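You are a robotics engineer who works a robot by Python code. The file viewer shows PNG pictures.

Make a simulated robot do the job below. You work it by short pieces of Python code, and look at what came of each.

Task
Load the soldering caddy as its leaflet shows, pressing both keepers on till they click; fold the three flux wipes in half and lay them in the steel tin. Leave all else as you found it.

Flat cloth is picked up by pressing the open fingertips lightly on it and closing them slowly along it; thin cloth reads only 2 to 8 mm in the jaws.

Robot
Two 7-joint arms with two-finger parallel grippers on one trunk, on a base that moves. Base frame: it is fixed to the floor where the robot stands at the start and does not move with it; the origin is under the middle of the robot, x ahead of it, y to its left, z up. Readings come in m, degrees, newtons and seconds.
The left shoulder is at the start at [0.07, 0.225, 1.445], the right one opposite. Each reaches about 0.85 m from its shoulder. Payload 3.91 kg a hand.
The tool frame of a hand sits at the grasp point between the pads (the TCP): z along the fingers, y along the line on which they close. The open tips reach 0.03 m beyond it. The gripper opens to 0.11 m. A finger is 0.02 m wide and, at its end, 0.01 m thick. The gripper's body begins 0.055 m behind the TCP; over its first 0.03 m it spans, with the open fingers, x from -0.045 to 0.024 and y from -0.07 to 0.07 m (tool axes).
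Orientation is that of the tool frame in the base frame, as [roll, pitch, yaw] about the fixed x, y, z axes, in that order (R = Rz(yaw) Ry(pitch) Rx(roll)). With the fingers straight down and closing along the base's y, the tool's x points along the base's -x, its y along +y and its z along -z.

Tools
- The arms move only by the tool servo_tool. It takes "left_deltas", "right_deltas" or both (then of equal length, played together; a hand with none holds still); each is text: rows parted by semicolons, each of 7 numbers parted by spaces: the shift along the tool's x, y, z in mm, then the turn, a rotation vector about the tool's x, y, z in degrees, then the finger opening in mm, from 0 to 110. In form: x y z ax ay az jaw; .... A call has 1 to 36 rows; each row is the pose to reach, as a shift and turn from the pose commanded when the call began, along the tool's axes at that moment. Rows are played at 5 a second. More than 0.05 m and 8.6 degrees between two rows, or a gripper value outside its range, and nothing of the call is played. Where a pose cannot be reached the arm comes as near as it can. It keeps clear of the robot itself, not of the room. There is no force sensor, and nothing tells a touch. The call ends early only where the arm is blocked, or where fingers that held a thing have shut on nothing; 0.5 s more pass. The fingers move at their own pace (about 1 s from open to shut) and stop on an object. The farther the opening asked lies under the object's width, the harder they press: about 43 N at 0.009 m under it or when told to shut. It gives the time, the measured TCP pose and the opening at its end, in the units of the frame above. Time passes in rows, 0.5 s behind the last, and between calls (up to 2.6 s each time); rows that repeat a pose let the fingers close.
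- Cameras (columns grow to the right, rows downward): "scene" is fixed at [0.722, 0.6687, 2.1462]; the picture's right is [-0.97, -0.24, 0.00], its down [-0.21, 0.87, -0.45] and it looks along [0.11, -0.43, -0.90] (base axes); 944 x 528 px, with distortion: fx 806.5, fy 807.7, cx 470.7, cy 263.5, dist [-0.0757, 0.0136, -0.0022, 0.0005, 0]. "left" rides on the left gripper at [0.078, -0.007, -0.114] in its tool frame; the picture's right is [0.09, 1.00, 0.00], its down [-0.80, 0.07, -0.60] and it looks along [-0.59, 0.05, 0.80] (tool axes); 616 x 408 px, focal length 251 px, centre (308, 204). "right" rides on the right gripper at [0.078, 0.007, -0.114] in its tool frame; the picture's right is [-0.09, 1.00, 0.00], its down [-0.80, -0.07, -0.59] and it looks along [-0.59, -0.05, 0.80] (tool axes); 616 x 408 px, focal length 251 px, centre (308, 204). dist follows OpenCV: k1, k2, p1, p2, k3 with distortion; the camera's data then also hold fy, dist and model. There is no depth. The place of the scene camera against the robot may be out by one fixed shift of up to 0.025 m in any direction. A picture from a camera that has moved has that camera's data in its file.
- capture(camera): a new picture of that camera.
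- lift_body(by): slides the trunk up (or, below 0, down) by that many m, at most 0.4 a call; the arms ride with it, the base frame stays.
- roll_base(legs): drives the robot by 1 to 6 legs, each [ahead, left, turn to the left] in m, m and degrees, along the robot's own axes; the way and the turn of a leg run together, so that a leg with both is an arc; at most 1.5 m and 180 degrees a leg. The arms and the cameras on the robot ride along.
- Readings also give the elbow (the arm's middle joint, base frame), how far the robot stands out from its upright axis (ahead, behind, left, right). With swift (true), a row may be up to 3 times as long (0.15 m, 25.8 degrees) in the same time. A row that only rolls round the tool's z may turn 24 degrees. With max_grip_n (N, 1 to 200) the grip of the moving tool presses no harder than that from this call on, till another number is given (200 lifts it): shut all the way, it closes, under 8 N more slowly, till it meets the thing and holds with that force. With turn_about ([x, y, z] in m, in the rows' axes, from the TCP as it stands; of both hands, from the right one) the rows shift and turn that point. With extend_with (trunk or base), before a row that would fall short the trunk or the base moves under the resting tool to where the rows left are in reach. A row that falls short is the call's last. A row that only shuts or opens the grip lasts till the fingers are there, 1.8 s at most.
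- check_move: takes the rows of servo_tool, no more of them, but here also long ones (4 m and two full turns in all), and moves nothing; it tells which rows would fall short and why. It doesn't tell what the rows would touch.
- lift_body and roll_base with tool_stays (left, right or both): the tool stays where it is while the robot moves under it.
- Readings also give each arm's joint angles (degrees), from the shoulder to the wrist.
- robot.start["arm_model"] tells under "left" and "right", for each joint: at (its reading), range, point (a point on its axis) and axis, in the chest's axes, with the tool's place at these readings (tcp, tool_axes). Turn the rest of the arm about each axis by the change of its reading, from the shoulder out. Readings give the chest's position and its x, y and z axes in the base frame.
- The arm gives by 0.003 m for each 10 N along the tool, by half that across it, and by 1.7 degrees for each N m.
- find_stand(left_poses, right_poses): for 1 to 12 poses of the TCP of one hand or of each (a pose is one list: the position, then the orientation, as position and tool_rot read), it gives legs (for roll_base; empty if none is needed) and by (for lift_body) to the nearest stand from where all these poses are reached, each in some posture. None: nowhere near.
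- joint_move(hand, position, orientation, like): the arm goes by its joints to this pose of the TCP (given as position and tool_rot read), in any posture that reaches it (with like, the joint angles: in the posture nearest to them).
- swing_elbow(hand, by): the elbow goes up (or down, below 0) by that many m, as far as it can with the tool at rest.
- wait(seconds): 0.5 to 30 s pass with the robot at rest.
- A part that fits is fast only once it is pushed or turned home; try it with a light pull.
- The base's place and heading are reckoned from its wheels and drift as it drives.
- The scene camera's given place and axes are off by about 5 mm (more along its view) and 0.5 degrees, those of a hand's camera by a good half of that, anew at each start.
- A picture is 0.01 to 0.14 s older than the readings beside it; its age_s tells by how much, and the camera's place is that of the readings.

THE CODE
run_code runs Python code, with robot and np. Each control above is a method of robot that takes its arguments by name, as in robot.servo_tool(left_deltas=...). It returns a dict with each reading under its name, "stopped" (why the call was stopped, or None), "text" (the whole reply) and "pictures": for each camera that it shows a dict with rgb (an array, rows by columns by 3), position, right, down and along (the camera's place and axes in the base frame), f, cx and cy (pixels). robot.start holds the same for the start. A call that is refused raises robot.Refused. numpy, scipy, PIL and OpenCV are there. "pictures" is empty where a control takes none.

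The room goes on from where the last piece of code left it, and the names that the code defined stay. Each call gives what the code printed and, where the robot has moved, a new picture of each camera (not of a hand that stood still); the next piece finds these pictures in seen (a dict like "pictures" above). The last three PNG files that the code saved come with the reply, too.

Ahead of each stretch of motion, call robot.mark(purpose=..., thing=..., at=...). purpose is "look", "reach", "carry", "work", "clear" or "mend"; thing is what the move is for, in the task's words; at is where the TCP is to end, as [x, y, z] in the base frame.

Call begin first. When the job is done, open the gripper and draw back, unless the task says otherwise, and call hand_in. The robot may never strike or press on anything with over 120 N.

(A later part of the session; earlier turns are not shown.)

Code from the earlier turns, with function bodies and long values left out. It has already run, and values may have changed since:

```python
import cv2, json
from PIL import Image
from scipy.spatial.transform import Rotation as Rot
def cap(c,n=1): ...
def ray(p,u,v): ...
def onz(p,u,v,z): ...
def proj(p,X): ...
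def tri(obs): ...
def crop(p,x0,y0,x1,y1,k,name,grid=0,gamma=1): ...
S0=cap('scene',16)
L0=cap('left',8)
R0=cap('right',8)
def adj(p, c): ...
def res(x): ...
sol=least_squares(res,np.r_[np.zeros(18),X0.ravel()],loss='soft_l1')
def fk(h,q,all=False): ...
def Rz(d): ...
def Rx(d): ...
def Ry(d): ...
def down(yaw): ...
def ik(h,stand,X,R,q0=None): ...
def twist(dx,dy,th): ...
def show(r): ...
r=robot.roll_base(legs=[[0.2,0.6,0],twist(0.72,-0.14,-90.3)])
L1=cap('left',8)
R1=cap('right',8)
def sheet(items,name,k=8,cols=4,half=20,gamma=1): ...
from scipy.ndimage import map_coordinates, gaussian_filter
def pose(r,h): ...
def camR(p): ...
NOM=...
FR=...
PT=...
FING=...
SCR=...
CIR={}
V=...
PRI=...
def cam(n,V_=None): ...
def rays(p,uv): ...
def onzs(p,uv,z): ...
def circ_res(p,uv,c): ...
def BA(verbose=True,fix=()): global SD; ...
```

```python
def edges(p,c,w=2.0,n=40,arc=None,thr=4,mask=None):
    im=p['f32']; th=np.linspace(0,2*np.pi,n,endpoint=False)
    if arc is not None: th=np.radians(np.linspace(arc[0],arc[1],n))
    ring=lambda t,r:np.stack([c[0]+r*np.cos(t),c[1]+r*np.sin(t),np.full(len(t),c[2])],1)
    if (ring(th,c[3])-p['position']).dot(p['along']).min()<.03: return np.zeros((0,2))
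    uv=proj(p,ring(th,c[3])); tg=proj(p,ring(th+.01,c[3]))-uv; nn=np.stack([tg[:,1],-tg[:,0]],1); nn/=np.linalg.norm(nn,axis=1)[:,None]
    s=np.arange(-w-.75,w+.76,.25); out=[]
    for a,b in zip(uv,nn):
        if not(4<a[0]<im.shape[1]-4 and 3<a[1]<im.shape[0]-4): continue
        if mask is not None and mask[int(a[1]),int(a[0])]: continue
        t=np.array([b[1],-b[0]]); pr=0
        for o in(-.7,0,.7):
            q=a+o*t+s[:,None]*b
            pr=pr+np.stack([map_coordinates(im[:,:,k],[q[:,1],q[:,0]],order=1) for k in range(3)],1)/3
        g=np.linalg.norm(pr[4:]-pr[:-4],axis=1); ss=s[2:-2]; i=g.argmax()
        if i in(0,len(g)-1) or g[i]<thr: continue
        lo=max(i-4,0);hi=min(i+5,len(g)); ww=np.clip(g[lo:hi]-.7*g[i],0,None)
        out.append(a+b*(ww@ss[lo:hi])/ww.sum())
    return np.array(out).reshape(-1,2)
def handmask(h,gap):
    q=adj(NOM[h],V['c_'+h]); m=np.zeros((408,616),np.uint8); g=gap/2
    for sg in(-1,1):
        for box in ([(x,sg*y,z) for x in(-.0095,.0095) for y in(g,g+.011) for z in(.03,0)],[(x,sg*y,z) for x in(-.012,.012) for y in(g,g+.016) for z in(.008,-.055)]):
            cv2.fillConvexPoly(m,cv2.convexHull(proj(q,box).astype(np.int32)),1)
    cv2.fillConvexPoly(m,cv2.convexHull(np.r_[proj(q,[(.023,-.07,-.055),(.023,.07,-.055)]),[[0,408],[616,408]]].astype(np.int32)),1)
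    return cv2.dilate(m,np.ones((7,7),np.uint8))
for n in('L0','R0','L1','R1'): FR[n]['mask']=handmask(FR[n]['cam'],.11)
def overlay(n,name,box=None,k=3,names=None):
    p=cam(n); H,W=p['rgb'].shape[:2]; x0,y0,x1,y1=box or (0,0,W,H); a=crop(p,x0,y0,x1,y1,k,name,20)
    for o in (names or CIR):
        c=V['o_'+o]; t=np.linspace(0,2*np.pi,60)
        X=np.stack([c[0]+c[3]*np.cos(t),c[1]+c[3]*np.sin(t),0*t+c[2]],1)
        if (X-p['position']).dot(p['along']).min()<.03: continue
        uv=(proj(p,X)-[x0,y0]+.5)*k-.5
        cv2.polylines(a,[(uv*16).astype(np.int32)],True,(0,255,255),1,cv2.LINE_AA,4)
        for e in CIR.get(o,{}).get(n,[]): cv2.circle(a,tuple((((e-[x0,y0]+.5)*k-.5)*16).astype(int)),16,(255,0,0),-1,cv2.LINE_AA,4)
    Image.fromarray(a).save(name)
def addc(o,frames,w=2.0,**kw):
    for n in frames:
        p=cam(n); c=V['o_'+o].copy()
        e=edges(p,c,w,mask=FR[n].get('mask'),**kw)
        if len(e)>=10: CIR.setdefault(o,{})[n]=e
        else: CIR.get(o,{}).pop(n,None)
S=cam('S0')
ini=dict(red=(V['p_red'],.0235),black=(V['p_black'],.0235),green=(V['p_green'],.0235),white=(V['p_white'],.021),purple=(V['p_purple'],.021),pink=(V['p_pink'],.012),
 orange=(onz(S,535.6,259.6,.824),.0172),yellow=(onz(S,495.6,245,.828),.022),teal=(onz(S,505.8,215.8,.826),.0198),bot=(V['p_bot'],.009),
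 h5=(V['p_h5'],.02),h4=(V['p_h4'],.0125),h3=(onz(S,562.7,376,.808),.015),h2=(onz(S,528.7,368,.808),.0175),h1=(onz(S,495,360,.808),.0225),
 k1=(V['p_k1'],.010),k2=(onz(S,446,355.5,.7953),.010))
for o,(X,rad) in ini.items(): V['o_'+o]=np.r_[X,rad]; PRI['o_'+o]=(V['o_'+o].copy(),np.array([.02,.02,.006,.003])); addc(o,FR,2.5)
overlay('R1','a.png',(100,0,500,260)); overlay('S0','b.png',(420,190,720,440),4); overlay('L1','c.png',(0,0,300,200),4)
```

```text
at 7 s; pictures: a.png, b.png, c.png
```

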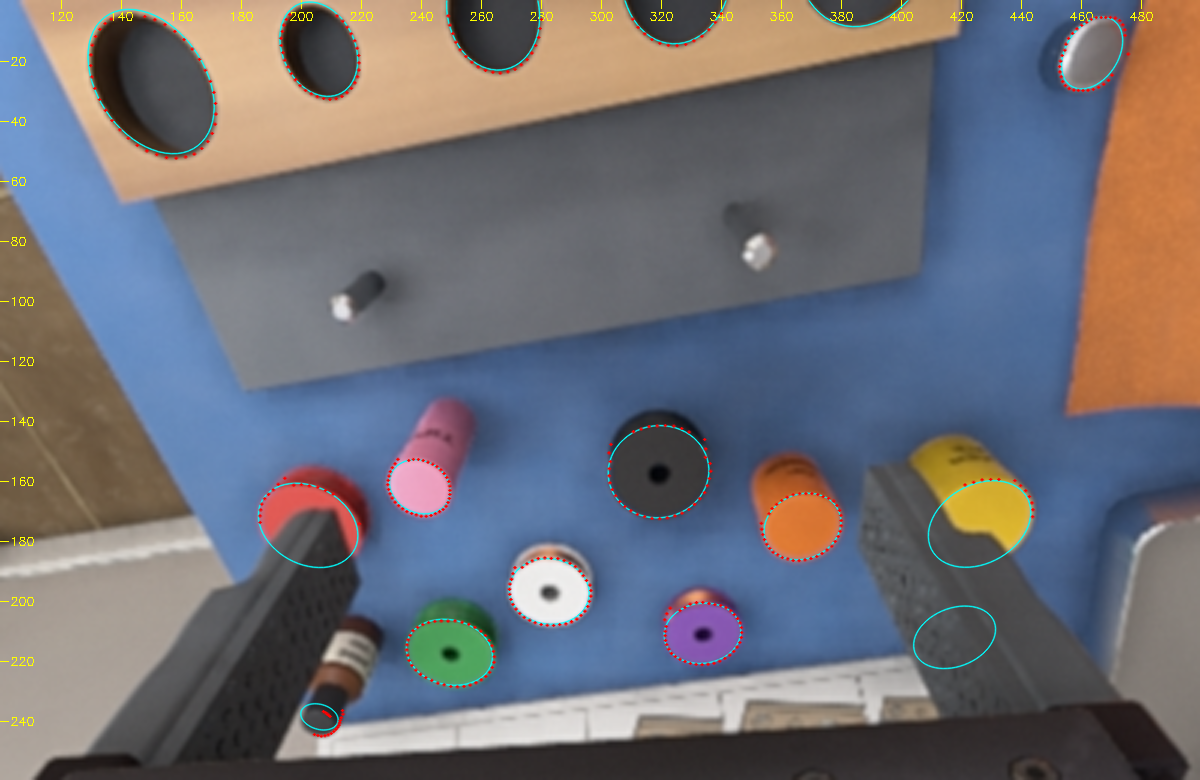

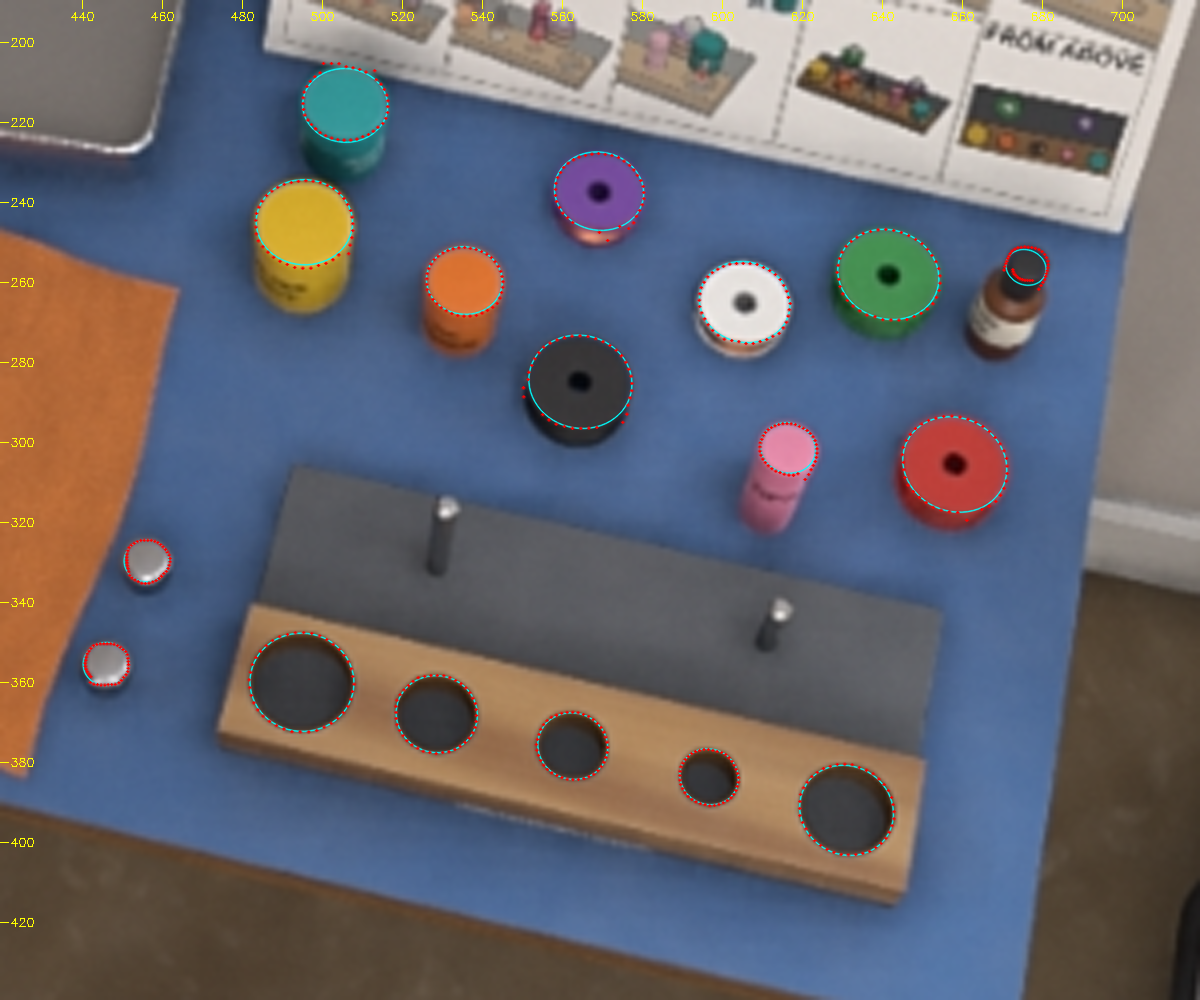

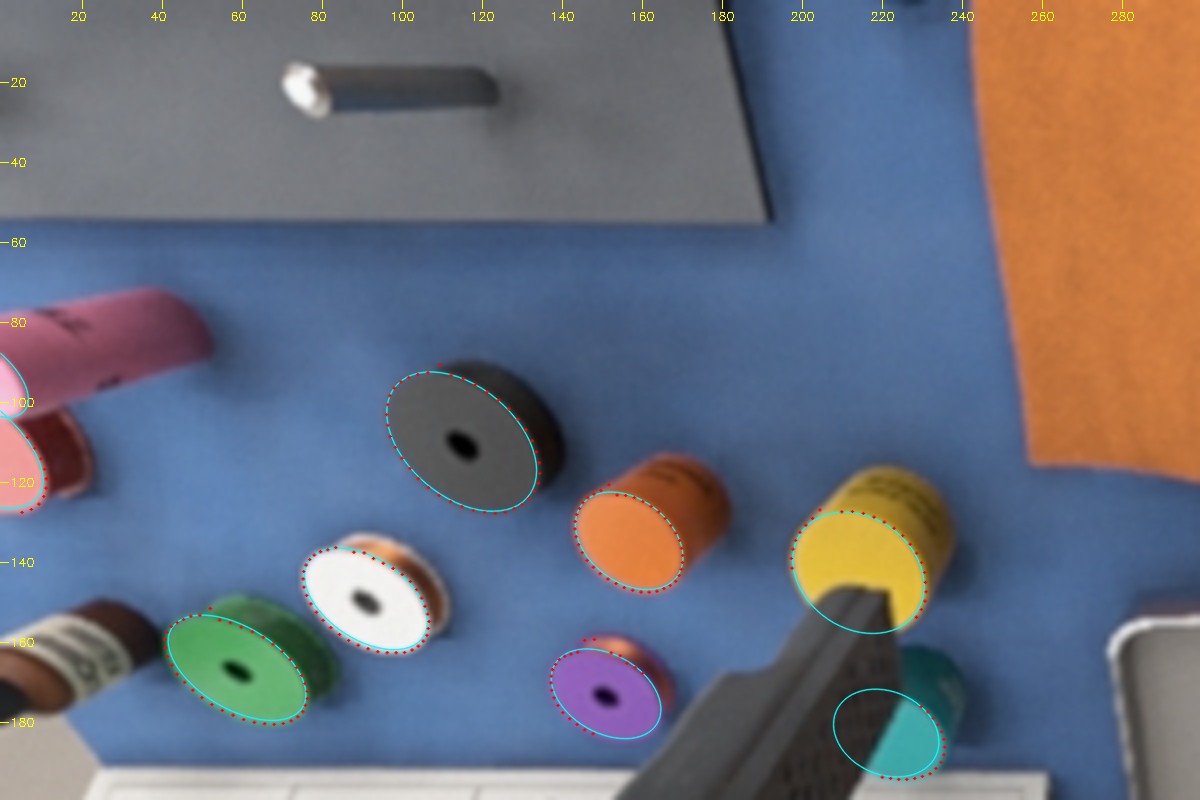

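```python
PT['orange'].pop('L1',None)
BA()
from scipy.spatial.transform import Slerp
LAST=r
CMD={h:list(pose(r,h))+[110.] for h in('left','right')}
def sample(start,wps,v=.17,w=35,rnd=.025,vend=None,n=None,acc=.45):
    # wps: (X,R,jaw) with None = keep ; rounded corners, eased timing
    K=[tuple(start)]
    for X,R,j in wps:
        K.append((K[-1][0] if X is None else np.array(X,float),K[-1][1] if R is None else R,K[-1][2] if j is None else j))
    Pp=np.array([k[0] for k in K]); Rr=Rot.from_matrix([k[1] for k in K]); J=np.array([k[2] for k in K],float)
    seg=np.array([max(np.linalg.norm(Pp[i+1]-Pp[i]),np.degrees((Rr[i].inv()*Rr[i+1]).magnitude())/w*v,1e-4) for i in range(len(K)-1)])
    s=np.r_[0,np.cumsum(seg)]; Ltot=s[-1]
    T=Ltot/v+v/acc if Ltot>v*v/acc else 2*np.sqrt(Ltot/acc)
    N=n or max(int(np.ceil(T/.2)),2)
    tt=np.linspace(0,1,401); a=min(.5,(v/acc)/T); vel=np.minimum(1,np.minimum(tt/a,(1-tt)/a)); cs=np.r_[0,np.cumsum((vel[1:]+vel[:-1])/2)]; cs/=cs[-1]
    ss=np.interp(np.arange(1,N+1)/N,tt,cs)*Ltot; sl=Slerp(s,Rr); out=[]
    for u in ss:
        hw=min(rnd,u,Ltot-u); uu=u+np.linspace(-hw,hw,9)
        X=np.array([np.interp(uu,s,Pp[:,k]).mean() for k in range(3)])
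        out.append((X,sl(np.clip(uu,0,Ltot)).mean().as_matrix(),float(np.interp(u,s,J))))
    return out
def rows(h,ps):
    X0,R0_,_=CMD[h]
    return '; '.join(' '.join('%.2f'%a for a in np.r_[R0_.T@(X-X0)*1000,Rot.from_matrix(R0_.T@R).as_rotvec(degrees=True),j]) for X,R,j in ps)
def play(quiet=False,check=False,kw={},**hp):
    global LAST
    a={h+'_deltas':rows(h,ps) for h,ps in hp.items()}
    if check: return robot.check_move(**a)['text']
    r=robot.servo_tool(**a,**kw); LAST=r
    odd={k:v for k,v in r.items() if k not in robot.start}
    for h,ps in hp.items():
        CMD[h]=list(ps[-1]); X,R=pose(r,h)
        if not quiet: print(h,len(ps),'rows; at',X,'err mm',np.round((X-CMD[h][0])*1000,1),'deg',np.round(Rot.from_matrix(R@CMD[h][1].T).as_rotvec(degrees=True),1),'gap',r[h+'_finger_gap'],'q',np.round(r[h+'_joint angles']),'el',r[h+'_elbow'],'chest',r['chest position'][2])
    if r['stopped'] or odd: print('STOPPED',r['stopped'],odd)
    return r
def go(h,wps,check=False,kw={},hold=0,**k):
    ps=sample(CMD[h],wps,**k); ps+= [ps[-1]]*hold
    return play(check=check,kw=kw,**{h:ps})
def frame(n,h='right',k=4,st=1):
    p=cap(h,k); FR[n]=dict(p=p,cam=h,st=st,mask=handmask(h,LAST[h+'_finger_gap']),tool=pose(LAST,h)); return p
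YAW=-92.5
c=V['o_red']; tgt=[c[0],c[1],.885]
print(go('right',[([c[0]+.01,c[1]+.005,.95],down(YAW),70),(tgt,None,None)],check=True))
robot.mark(purpose='reach',thing='red spool',at=[float(c[0]),float(c[1]),.815])
r=go('right',[([c[0]+.01,c[1]+.005,.95],down(YAW),70),(tgt,None,None)])
frame('R2'); overlay('R2','a.png',k=2)
```

```text
big ('p', 'plate1', 'S0') [0.9 2.5]
big ('c', 'bot', 'R1') [ 5.3 -1.5 -1.4 -1.1 -0.9 -0.7  0.3  0.3]
c_left [-2.6  0.2  1.3 -4.1  4.7  2.6] +- [0.3 0.6 0.9 2.5 1.7 1.3]
c_right [ 4.2 -3.2  0.5  2.9  6.4 -0.1] +- [0.3 0.6 0.9 2.4 1.7 1.2]
c_scene [-1.1 -7.6 19.8  5.7 -5.  -2.3] +- [5.3 4.6 4.  3.1 2.9 2.8]
st0 [-21.8  -2.4 -42.6] +- [2.3 1.6 3.1]
fing [ 9.1 -9.1 55.2 29.7] +- [0.4 0.4 0.3 0.7]
scr [ 23.1  24.8  45.2 -63.5] +- [1.  0.4 0.8 1. ]
o_red [523.   11.1 797.6  24.1] +- [1.2 1.1 1.3 0.2]
o_black [695.9   4.3 797.5  24. ] +- [0.8 1.  1.2 0.1]
o_green [563.2 -78.9 798.1  24.1] +- [1.1 1.2 1.3 0.1]
o_white [626.8 -53.3 794.   21.5] +- [0.9 1.2 1.3 0.1]
o_purple [701.6 -97.6 793.8  21.4] +- [0.8 1.3 1.4 0.2]
o_pink [602.8  42.1 847.1  12.5] +- [1.  1.1 1.7 0.1]
o_orange [755.6 -22.9 823.7  17.6] +- [0.7 1.  1.2 0.1]
o_yellow [832.5 -35.6 827.5  22.6] +- [0.7 1.1 1.3 0.2]
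o_teal [ 826.2 -104.7  822.9   20. ] +- [0.8 1.4 1.8 0.2]
o_bot [508.5 -68.2 850.4   9.2] +- [1.2 1.3 1.4 0.2]
o_h5 [553.7 185.8 807.8  19.9] +- [1.1 1.  1.3 0.1]
o_h4 [613.4 183.2 807.5  12.6] +- [0.9 1.  1.4 0.1]
o_h3 [673.3 180.8 807.7  15.2] +- [0.8 1.  1.7 0.2]
o_h2 [733.  178.2 807.7  17.7] +- [0.7 1.  1.8 0.2]
o_h1 [793.  175.5 808.   22.7] +- [0.8 2.4 6.  0.2]
o_k1 [871.8 128.4 795.3  10.5] +- [0.8 1.  1.6 0.1]
o_k2 [878.9 179.8 795.3   9.8] +- [1.  2.3 6.  0.2]
right hand would fall short: row 2, 3, 4, 5, 6, 7 (row 2: the arm would meet the robot's body; short by 0.023 m and 1.0 degrees; another posture of the arm reaches the last pose; with extend_with the robot looks for a place from which the rows are in reach)
right 10 rows; at [0.6834 0.0818 1.0087] err mm [160.4  70.7 123.7] deg [ 0.1 -0.  -4.6] gap 0.1029 q [ -20.   -5.    0.  120.  -28. -101.   25.] el [0.709, 0.434, 1.158] chest 1.4448
STOPPED None {'right hand out of reach, approached as far as the arm can': "row 2 (row 2: the arm would meet the robot's body; short by 0.023 m and 1.0 degrees)", "right joints allow a turn about the tool's z of": [200.0, 0.0]}
at 8 s; pictures: scene, right, a.png
```

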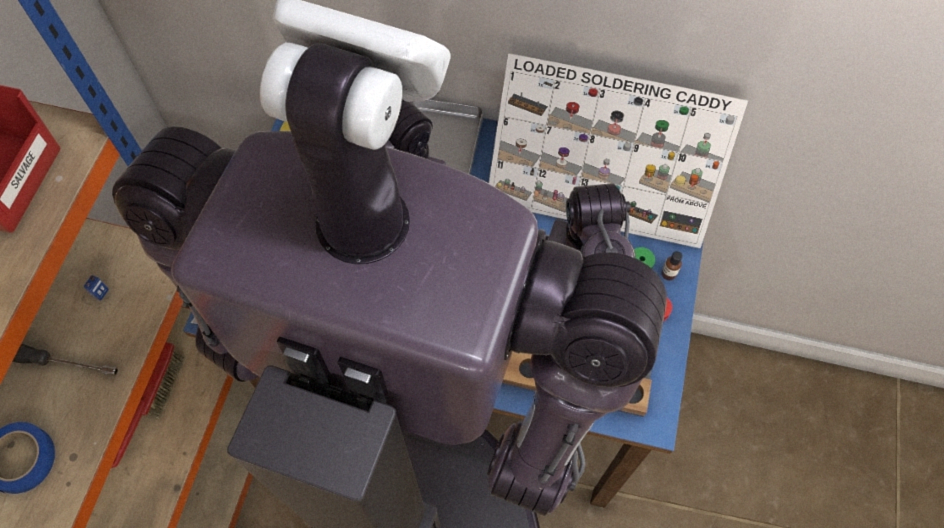

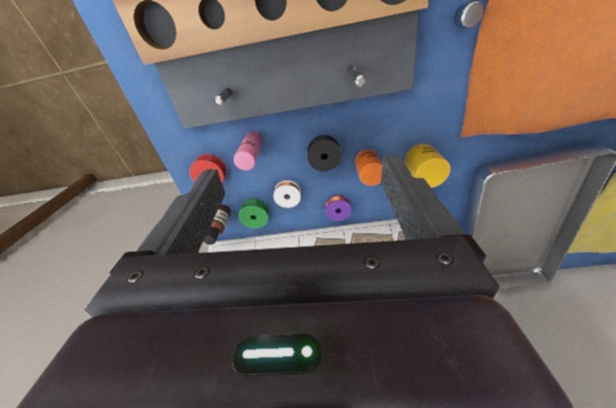

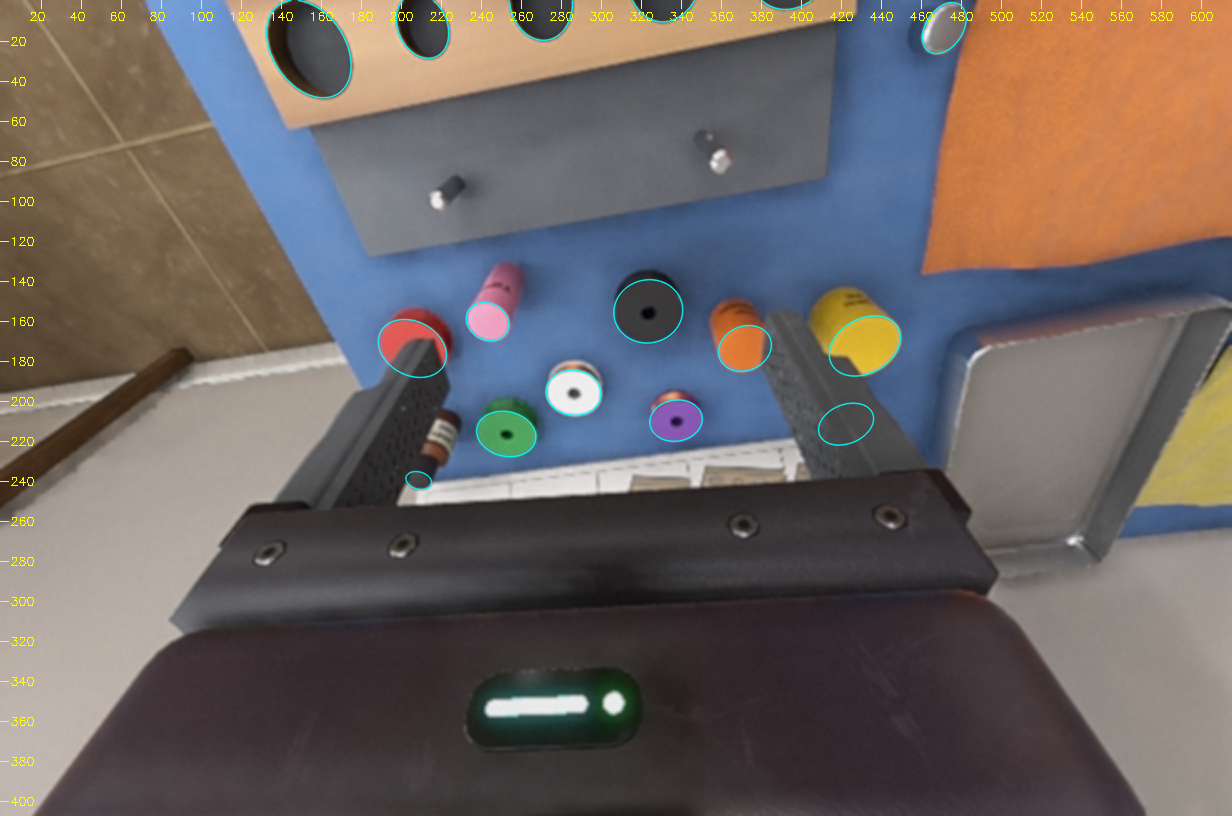

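```python
def resync(h):
    X,R=pose(LAST,h); CMD[h]=[X,R,LAST[h+'_finger_gap']*1000]
resync('right'); FR.pop('R2')
print(r['text'])
for name,w in {'noturn':[([c[0]+.01,c[1]+.005,.95],None,70),(tgt,None,None)],
 'low':[([.65,.065,.95],None,90),([c[0]+.01,c[1]+.005,.92],down(YAW),70),(tgt,None,None)],
 'turn-120':[([c[0]+.01,c[1]+.005,.94],down(-120),70),(tgt,None,None)],
 'down':[([.683,.082,.92],None,90)],'side':[([.55,.082,1.008],None,90)],'fwd':[([.683,0,1.008],None,90)]}.items():
    print(name,go('right',w,check=True))
```

```text
t: 8.3
left_position: [0.9648, 0.0245, 1.0423]
left_tool_rot: [-180.0, -0.1, 82.9]
left_finger_gap: 0.1099
left_joint angles: [-12.0, -0.5, -16.8, 118.2, -13.3, -107.2, 29.0]
left_elbow: [1.114, 0.341, 1.148]
right_position: [0.6834, 0.0818, 1.0087]
right_tool_rot: [180.0, -0.1, 82.9]
right_finger_gap: 0.1029
right_joint angles: [-20.5, -5.4, 0.3, 120.1, -27.5, -100.7, 25.0]
right_elbow: [0.709, 0.434, 1.158]
right hand out of reach, approached as far as the arm can: row 2 (row 2: the arm would meet the robot's body; short by 0.023 m and 1.0 degrees)
right joints allow a turn about the tool's z of: [200.0, 0.0]
trunk travel left (down, up): [-0.94, 0.0]
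robot x, y, heading: [0.903, 0.3947, -97.0]
stands out: [0.41, 0.26, 0.28, 0.28]
chest position: [0.902, 0.3917, 1.4448]
chest axes: [[-0.1225, -0.9925, -0.0015], [0.9925, -0.1225, 0.0002], [-0.0004, -0.0015, 1.0]]
noturn right hand would fall short: row 3, 4, 5 (row 3: the arm would meet the robot's body; short by 0.032 m and 0.0 degrees; another posture of the arm reaches the last pose; with extend_with the robot looks for a place from which the rows are in reach)
low every row is in reach
turn-120 every row is in reach
down every row is in reach
side right hand would fall short: row 2, 3, 4, 5, 6 (row 2: the arm would meet the robot's body; short by 0.025 m and 0.0 degrees; another posture of the arm reaches the last pose; with extend_with the robot looks for a place from which the rows are in reach)
fwd every row is in reach
at 8 s; pictures: scene
```

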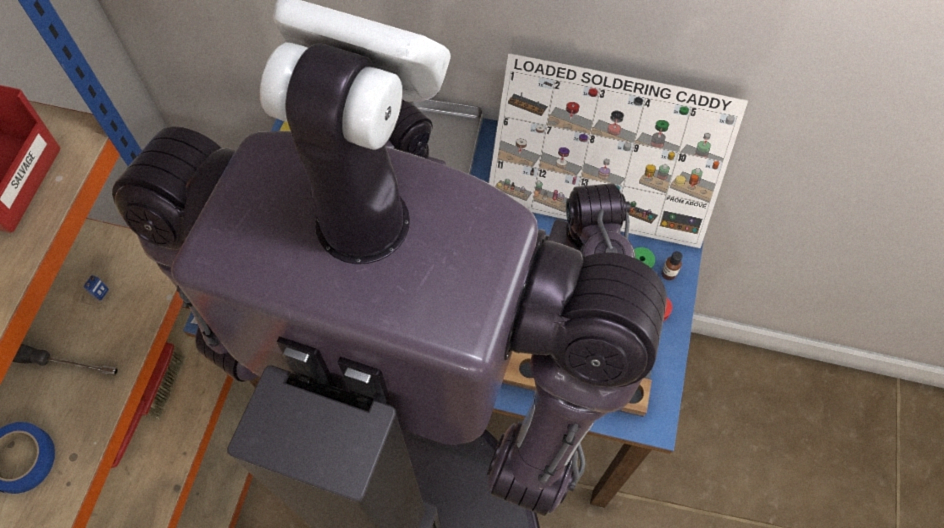

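```python
_play=play
def play(quiet=False,check=False,kw={},force=False,**hp):
    t=robot.check_move(**{h+'_deltas':rows(h,ps) for h,ps in hp.items()})['text']
    if check: return t
    if 'every row is in reach' not in t and not force or ('short' in t and not force): raise RuntimeError(t)
    r=_play(quiet=quiet,kw=kw,**hp)
    if r['stopped'] or any('out of reach' in k for k in r):
        for h in hp: resync(h)
        raise RuntimeError(r['text'])
    return r
r=go('right',[([.65,.065,.95],None,90),([c[0]+.01,c[1]+.005,.92],down(YAW),70),(tgt,None,None)])
frame('R2'); overlay('R2','a.png',k=2)
```

```text
right 9 rows; at [0.5235 0.011  0.8854] err mm [ 0.5 -0.1  0.4] deg [ 0.   0.1 -0. ] gap 0.0699 q [ -1.   4.  17.  82. -29. -81.   7.] el [0.639, 0.34, 1.146] chest 1.4448
STOPPED None {"right joints allow a turn about the tool's z of": [180.0, -260.0]}
at 11 s; pictures: scene, right, a.png
```

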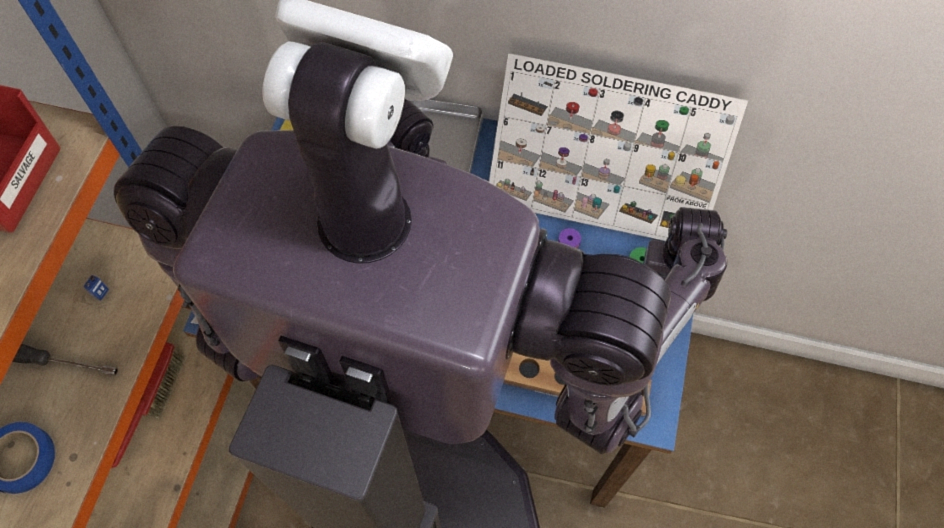

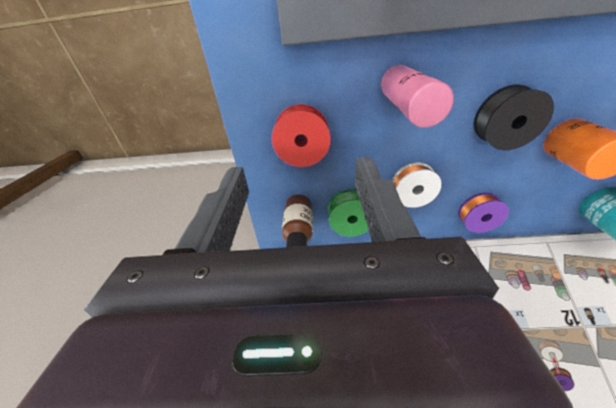

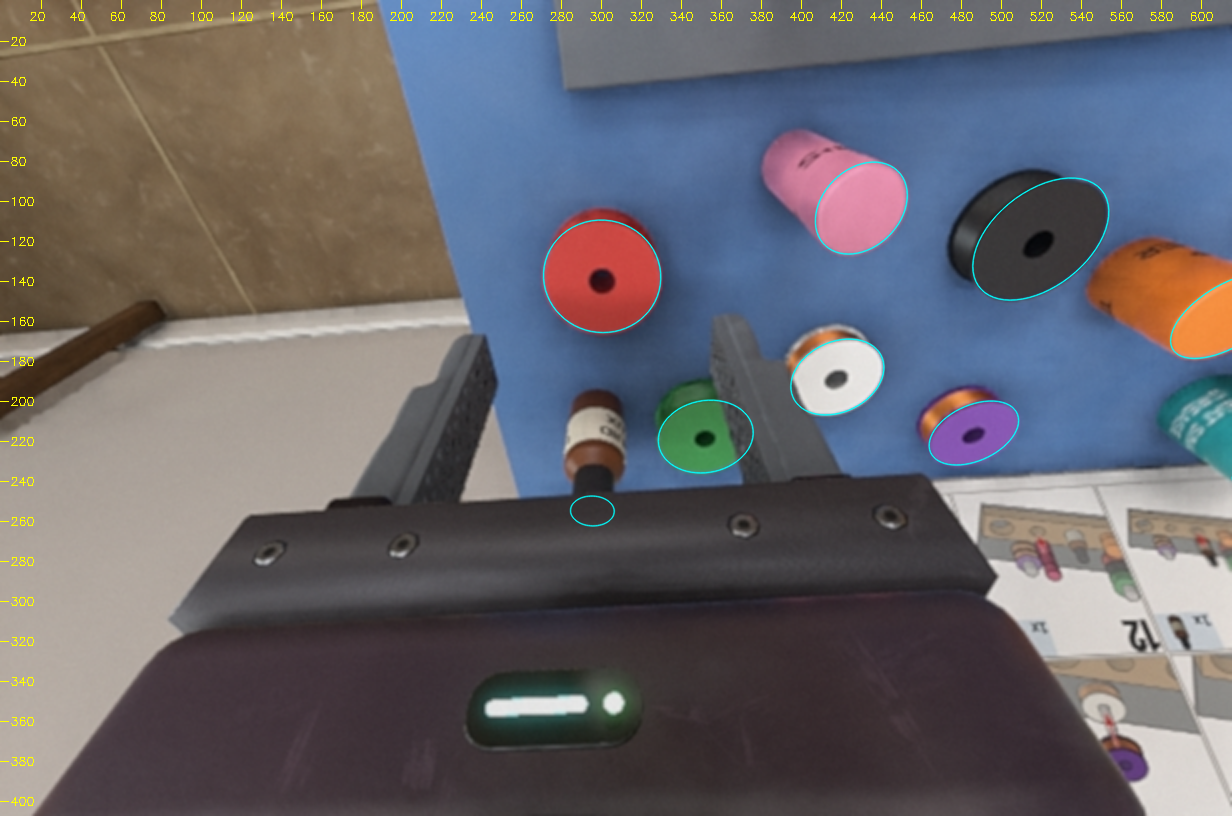

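```python
for o in('red','black','green','white','purple','pink'): addc(o,['R2'],2)
CIR['bot'].pop('R1',None)
PT['plate1']['R2']=(281.5,43.5)
for o in('red','black','white','green','purple'):
    V['o_'+o+'H']=np.r_[V['o_'+o][:3],.0052]; PRI['o_'+o+'H']=(V['o_'+o+'H'].copy(),np.array([.02,.02,.02,.003])); addc(o+'H',['R1','L1','R2'],1.5,n=16)
BA()
def bottom(o,n,rad=None,zs=np.arange(.770,.792,.0005),span=55):
    p=cam(n); c=V['o_'+o]; a=np.degrees(np.arctan2(*(p['position'][:2]-c[:2])[::-1])); best=[]
    for z in zs:
        t=np.radians(np.linspace(a-span,a+span,30)); f=lambda r_:proj(p,np.stack([c[0]+r_*np.cos(t),c[1]+r_*np.sin(t),0*t+z],1))
        A=f((rad or c[3])-.0005);B=f((rad or c[3])+.0005)
        g=lambda q:np.stack([map_coordinates(p['f32'][:,:,k],[q[:,1],q[:,0]],order=1) for k in range(3)],1)
        best.append(np.linalg.norm((g(A)-g(B)).mean(0)))
    return round(zs[np.argmax(best)],4)
for o,n in[('red','R2'),('pink','R2'),('black','R2'),('white','R2'),('orange','R2'),('pink','R1'),('orange','R1'),('yellow','L1'),('orange','L1'),('black','L1'),('yellow','S0')]: print(o,n,bottom(o,n))
sheet([(cam('R1'),349,80),(cam('R1'),219,98),(cam('L1'),78,22),(cam('L1'),115,22),(cam('R1'),462,20),(cam('S0'),530,324),(cam('S0'),613,345),(cam('S0'),451,343)],'a.png',k=10)
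```

```text
big ('p', 'plate1', 'S0') [0.8 2.7]
big ('p', 'lc', 'L1') [-0.2  2.3]
c_left [-2.7  0.3  1.2 -4.1  5.1  2.4] +- [0.3 0.6 0.9 2.2 1.6 1.2]
c_right [ 4.3 -3.1  0.4  3.1  5.7 -0.2] +- [0.3 0.6 0.9 2.2 1.5 1.2]
c_scene [-2.3 -8.  19.1  5.5 -4.5 -2.3] +- [4.4 4.3 2.9 2.9 2.6 2.7]
st0 [-22.3  -2.5 -42.3] +- [1.6 1.4 2.9]
fing [ 9.1 -9.1 55.2 29.7] +- [0.4 0.4 0.3 0.7]
scr [ 22.8  24.9  45.4 -63.4] +- [0.9 0.4 0.7 1. ]
o_red [522.7  10.9 797.6  24.2] +- [0.6 0.8 1.1 0.1]
o_black [695.7   4.1 797.2  24. ] +- [0.5 0.8 1.  0.1]
o_green [563.  -79.1 797.9  24. ] +- [0.6 1.  1.1 0.1]
o_white [626.4 -53.7 793.5  21.6] +- [0.6 0.9 1.1 0.1]
o_purple [701.5 -97.7 793.7  21.4] +- [0.6 1.  1.1 0.1]
o_pink [602.7  42.1 847.4  12.5] +- [0.5 0.8 1.  0.1]
o_orange [755.5 -23.1 823.5  17.6] +- [0.5 0.8 1.1 0.1]
o_yellow [832.4 -35.7 827.3  22.6] +- [0.6 0.9 1.2 0.2]
o_teal [ 826.1 -105.   822.6   20. ] +- [0.6 1.3 1.7 0.2]
o_bot [507.9 -69.2 848.7   9.2] +- [1.3 3.4 5.9 0.2]
o_h5 [553.5 185.8 807.7  20. ] +- [0.6 0.8 1.1 0.1]
o_h4 [613.2 183.1 807.4  12.6] +- [0.6 0.8 1.3 0.1]
o_h3 [673.1 180.7 807.6  15.2] +- [0.6 0.8 1.6 0.2]
o_h2 [732.9 178.1 807.6  17.7] +- [0.6 0.8 1.7 0.2]
o_h1 [792.9 175.6 808.   22.7] +- [0.7 2.3 6.  0.2]
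o_k1 [871.8 128.3 795.   10.5] +- [0.7 0.9 1.4 0.1]
o_k2 [878.9 179.9 795.3   9.8] +- [1.  2.3 6.  0.2]
o_redH [522.8  10.9 797.7   5.2] +- [ 1.6  7.3 18.2  0.5]
o_blackH [695.6   4.1 797.9   5. ] +- [0.5 0.8 1.  0.1]
o_whiteH [626.5 -53.6 793.8   4.9] +- [0.6 0.9 1.1 0.1]
o_greenH [562.9 -79.3 797.8   4.8] +- [0.7 1.  1.2 0.2]
o_purpleH [701.6 -98.  793.9   4.8] +- [0.6 1.  1.1 0.2]
red R2 0.7805
pink R2 0.7815
black R2 0.7785
white R2 0.792
orange R2 0.781
pink R1 0.7815
orange R1 0.782
yellow L1 0.782
orange L1 0.7815
black L1 0.779
yellow S0 0.7815
at 11 s; pictures: t.png, a.png
```

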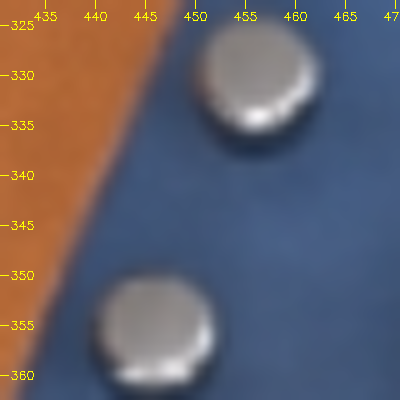

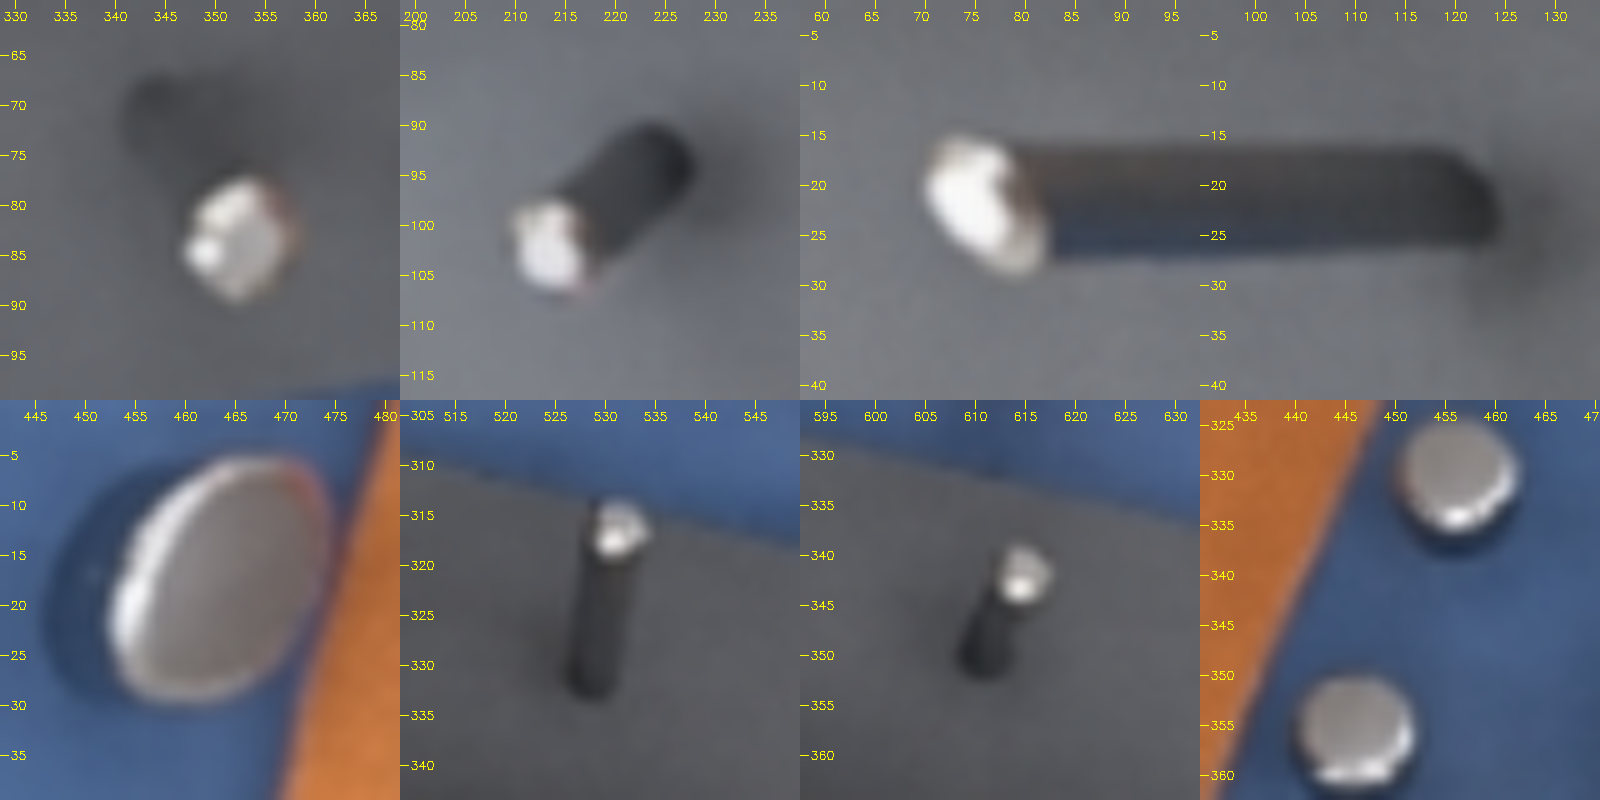

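```python
ZT=.7812
def grip(h,jaw=0,N=14):
    X,R,_=CMD[h]; return play(kw=dict(max_grip_n=N),**{h:[(X,R,jaw)]})
def pick(o,ztip,jo,N=14,h='right',xy=None,R=None,v=.12):
    c=V['o_'+o][:2] if xy is None else xy
    robot.mark(purpose='reach',thing=NAME[o],at=[float(c[0]),float(c[1]),float(ztip+.03)])
    ps=sample(CMD[h],[([c[0],c[1],(CMD[h][0][2]+ztip+.03)/2],R,jo),([c[0],c[1],ztip+.03],None,None)],v=v,acc=.3)
    ps.append((ps[-1][0],ps[-1][1],0))
    return play(kw=dict(max_grip_n=N),**{h:ps})
NAME=dict(red='red spool',black='black spool',green='green spool',white='white spool',purple='purple spool',k1='keeper',k2='keeper',yellow='yellow pot',orange='orange pot',bot='flux bottle',pink='pink tube',teal='teal pot')
r=pick('red',ZT+.0028,64)
frame('G'); overlay('G','a.png',(180,80,430,260),5,names=['red','redH']); FR.pop('G');
```

```text
right 6 rows; at [0.5231 0.011  0.8144] err mm [0.4 0.1 0.4] deg [ 0.1 -0.   0.1] gap 0.0467 q [  3.   9.  10.  65. -23. -68.   6.] el [0.615, 0.325, 1.151] chest 1.4448
STOPPED None {"right joints allow a turn about the tool's z of": [130.0, -300.0]}
at 15 s; pictures: scene, right, a.png
```

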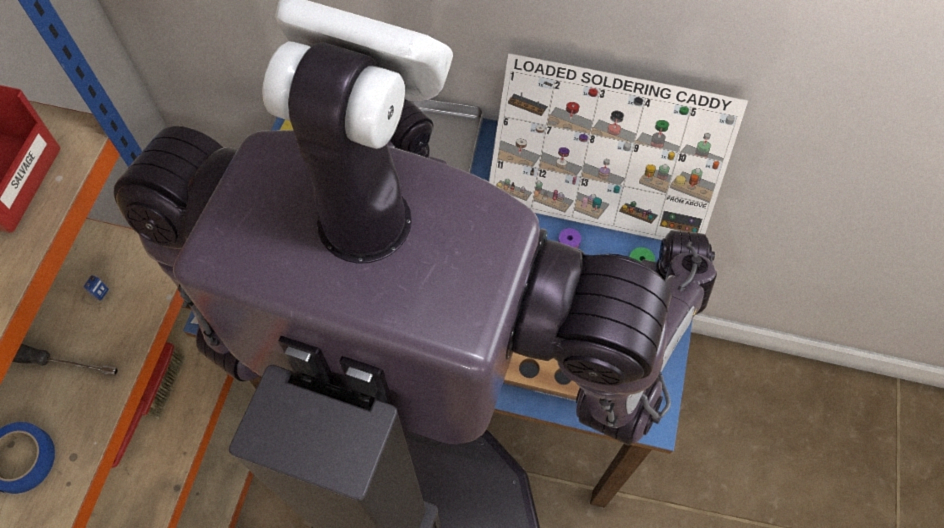

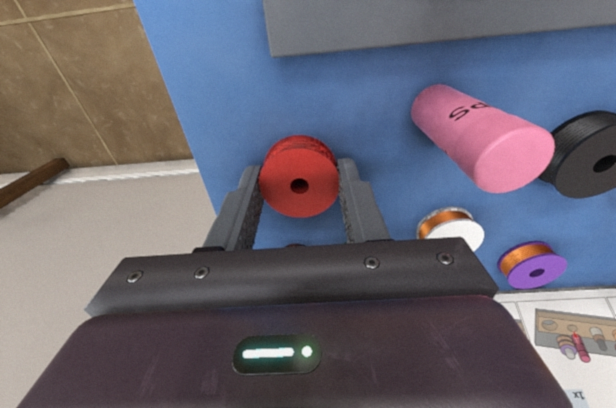

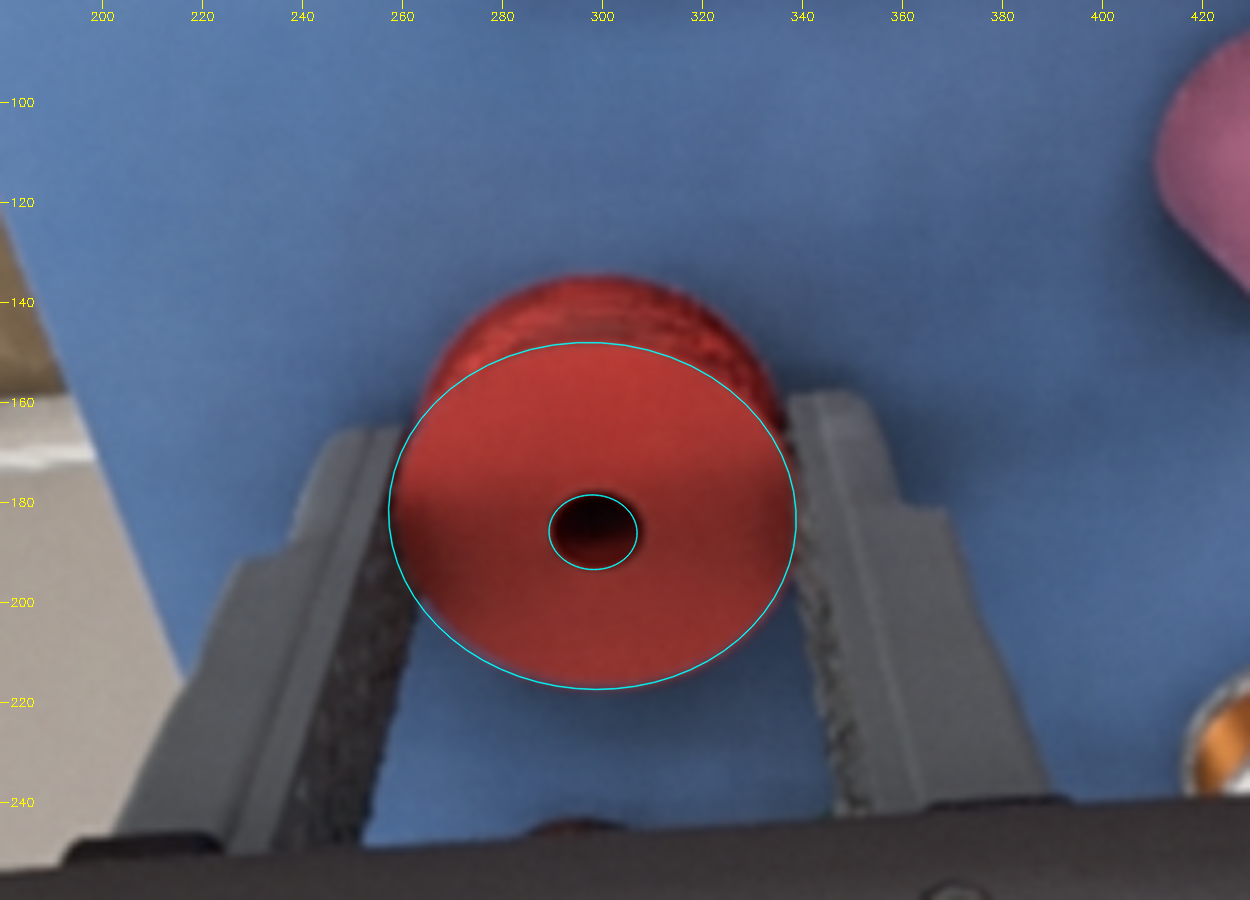

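```python
frame('R3')
for o in('purple','pink','purpleH'): addc(o,['R3'],2)
def _play(quiet=False,kw={},**hp):
    global LAST
    r=robot.servo_tool(**{h+'_deltas':rows(h,ps) for h,ps in hp.items()},**kw); LAST=r
    odd={k:v for k,v in r.items() if k not in robot.start and 'joints allow' not in k}
    for h,ps in hp.items():
        CMD[h]=list(ps[-1]); X,R=pose(r,h)
        if not quiet: print(h,len(ps),'rows; at',X,'err mm',np.round((X-CMD[h][0])*1000,1),'deg',np.round(Rot.from_matrix(R@CMD[h][1].T).as_rotvec(degrees=True),1),'gap',r[h+'_finger_gap'],'q',np.round(r[h+'_joint angles']),'el',r[h+'_elbow'],'chest',r['chest position'][2])
    if r['stopped'] or odd: print('STOPPED',r['stopped'],odd)
    return r
p1=V['p_p1']; X=CMD['right'][0]
robot.mark(purpose='carry',thing='red spool',at=[float(p1[0]),float(p1[1]),.82])
r=go('right',[([X[0],X[1],.905],None,None),([p1[0]-.05,p1[1]-.02,.935],None,None),([p1[0],p1[1],.938],None,None)])
frame('R4'); overlay('R4','a.png',(100,0,500,260),3); crop(cam('R4'),260,70,340,170,10,'b.png',5);
print(proj(cam('R4'),V['p_p1']),proj(cam('R4'),V['p_p2']))
```

```text
right 12 rows; at [0.7437 0.1035 0.9384] err mm [0.  0.3 0.4] deg [0.  0.  0.1] gap 0.0467 q [-22.   8. -17. 111. -19. -88.  33.] el [0.647, 0.4481, 1.161] chest 1.4448
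[[300.83512498 142.99070515]] [[139.29229328 144.230802  ]]
at 18 s; pictures: scene, right, a.png, b.png
```

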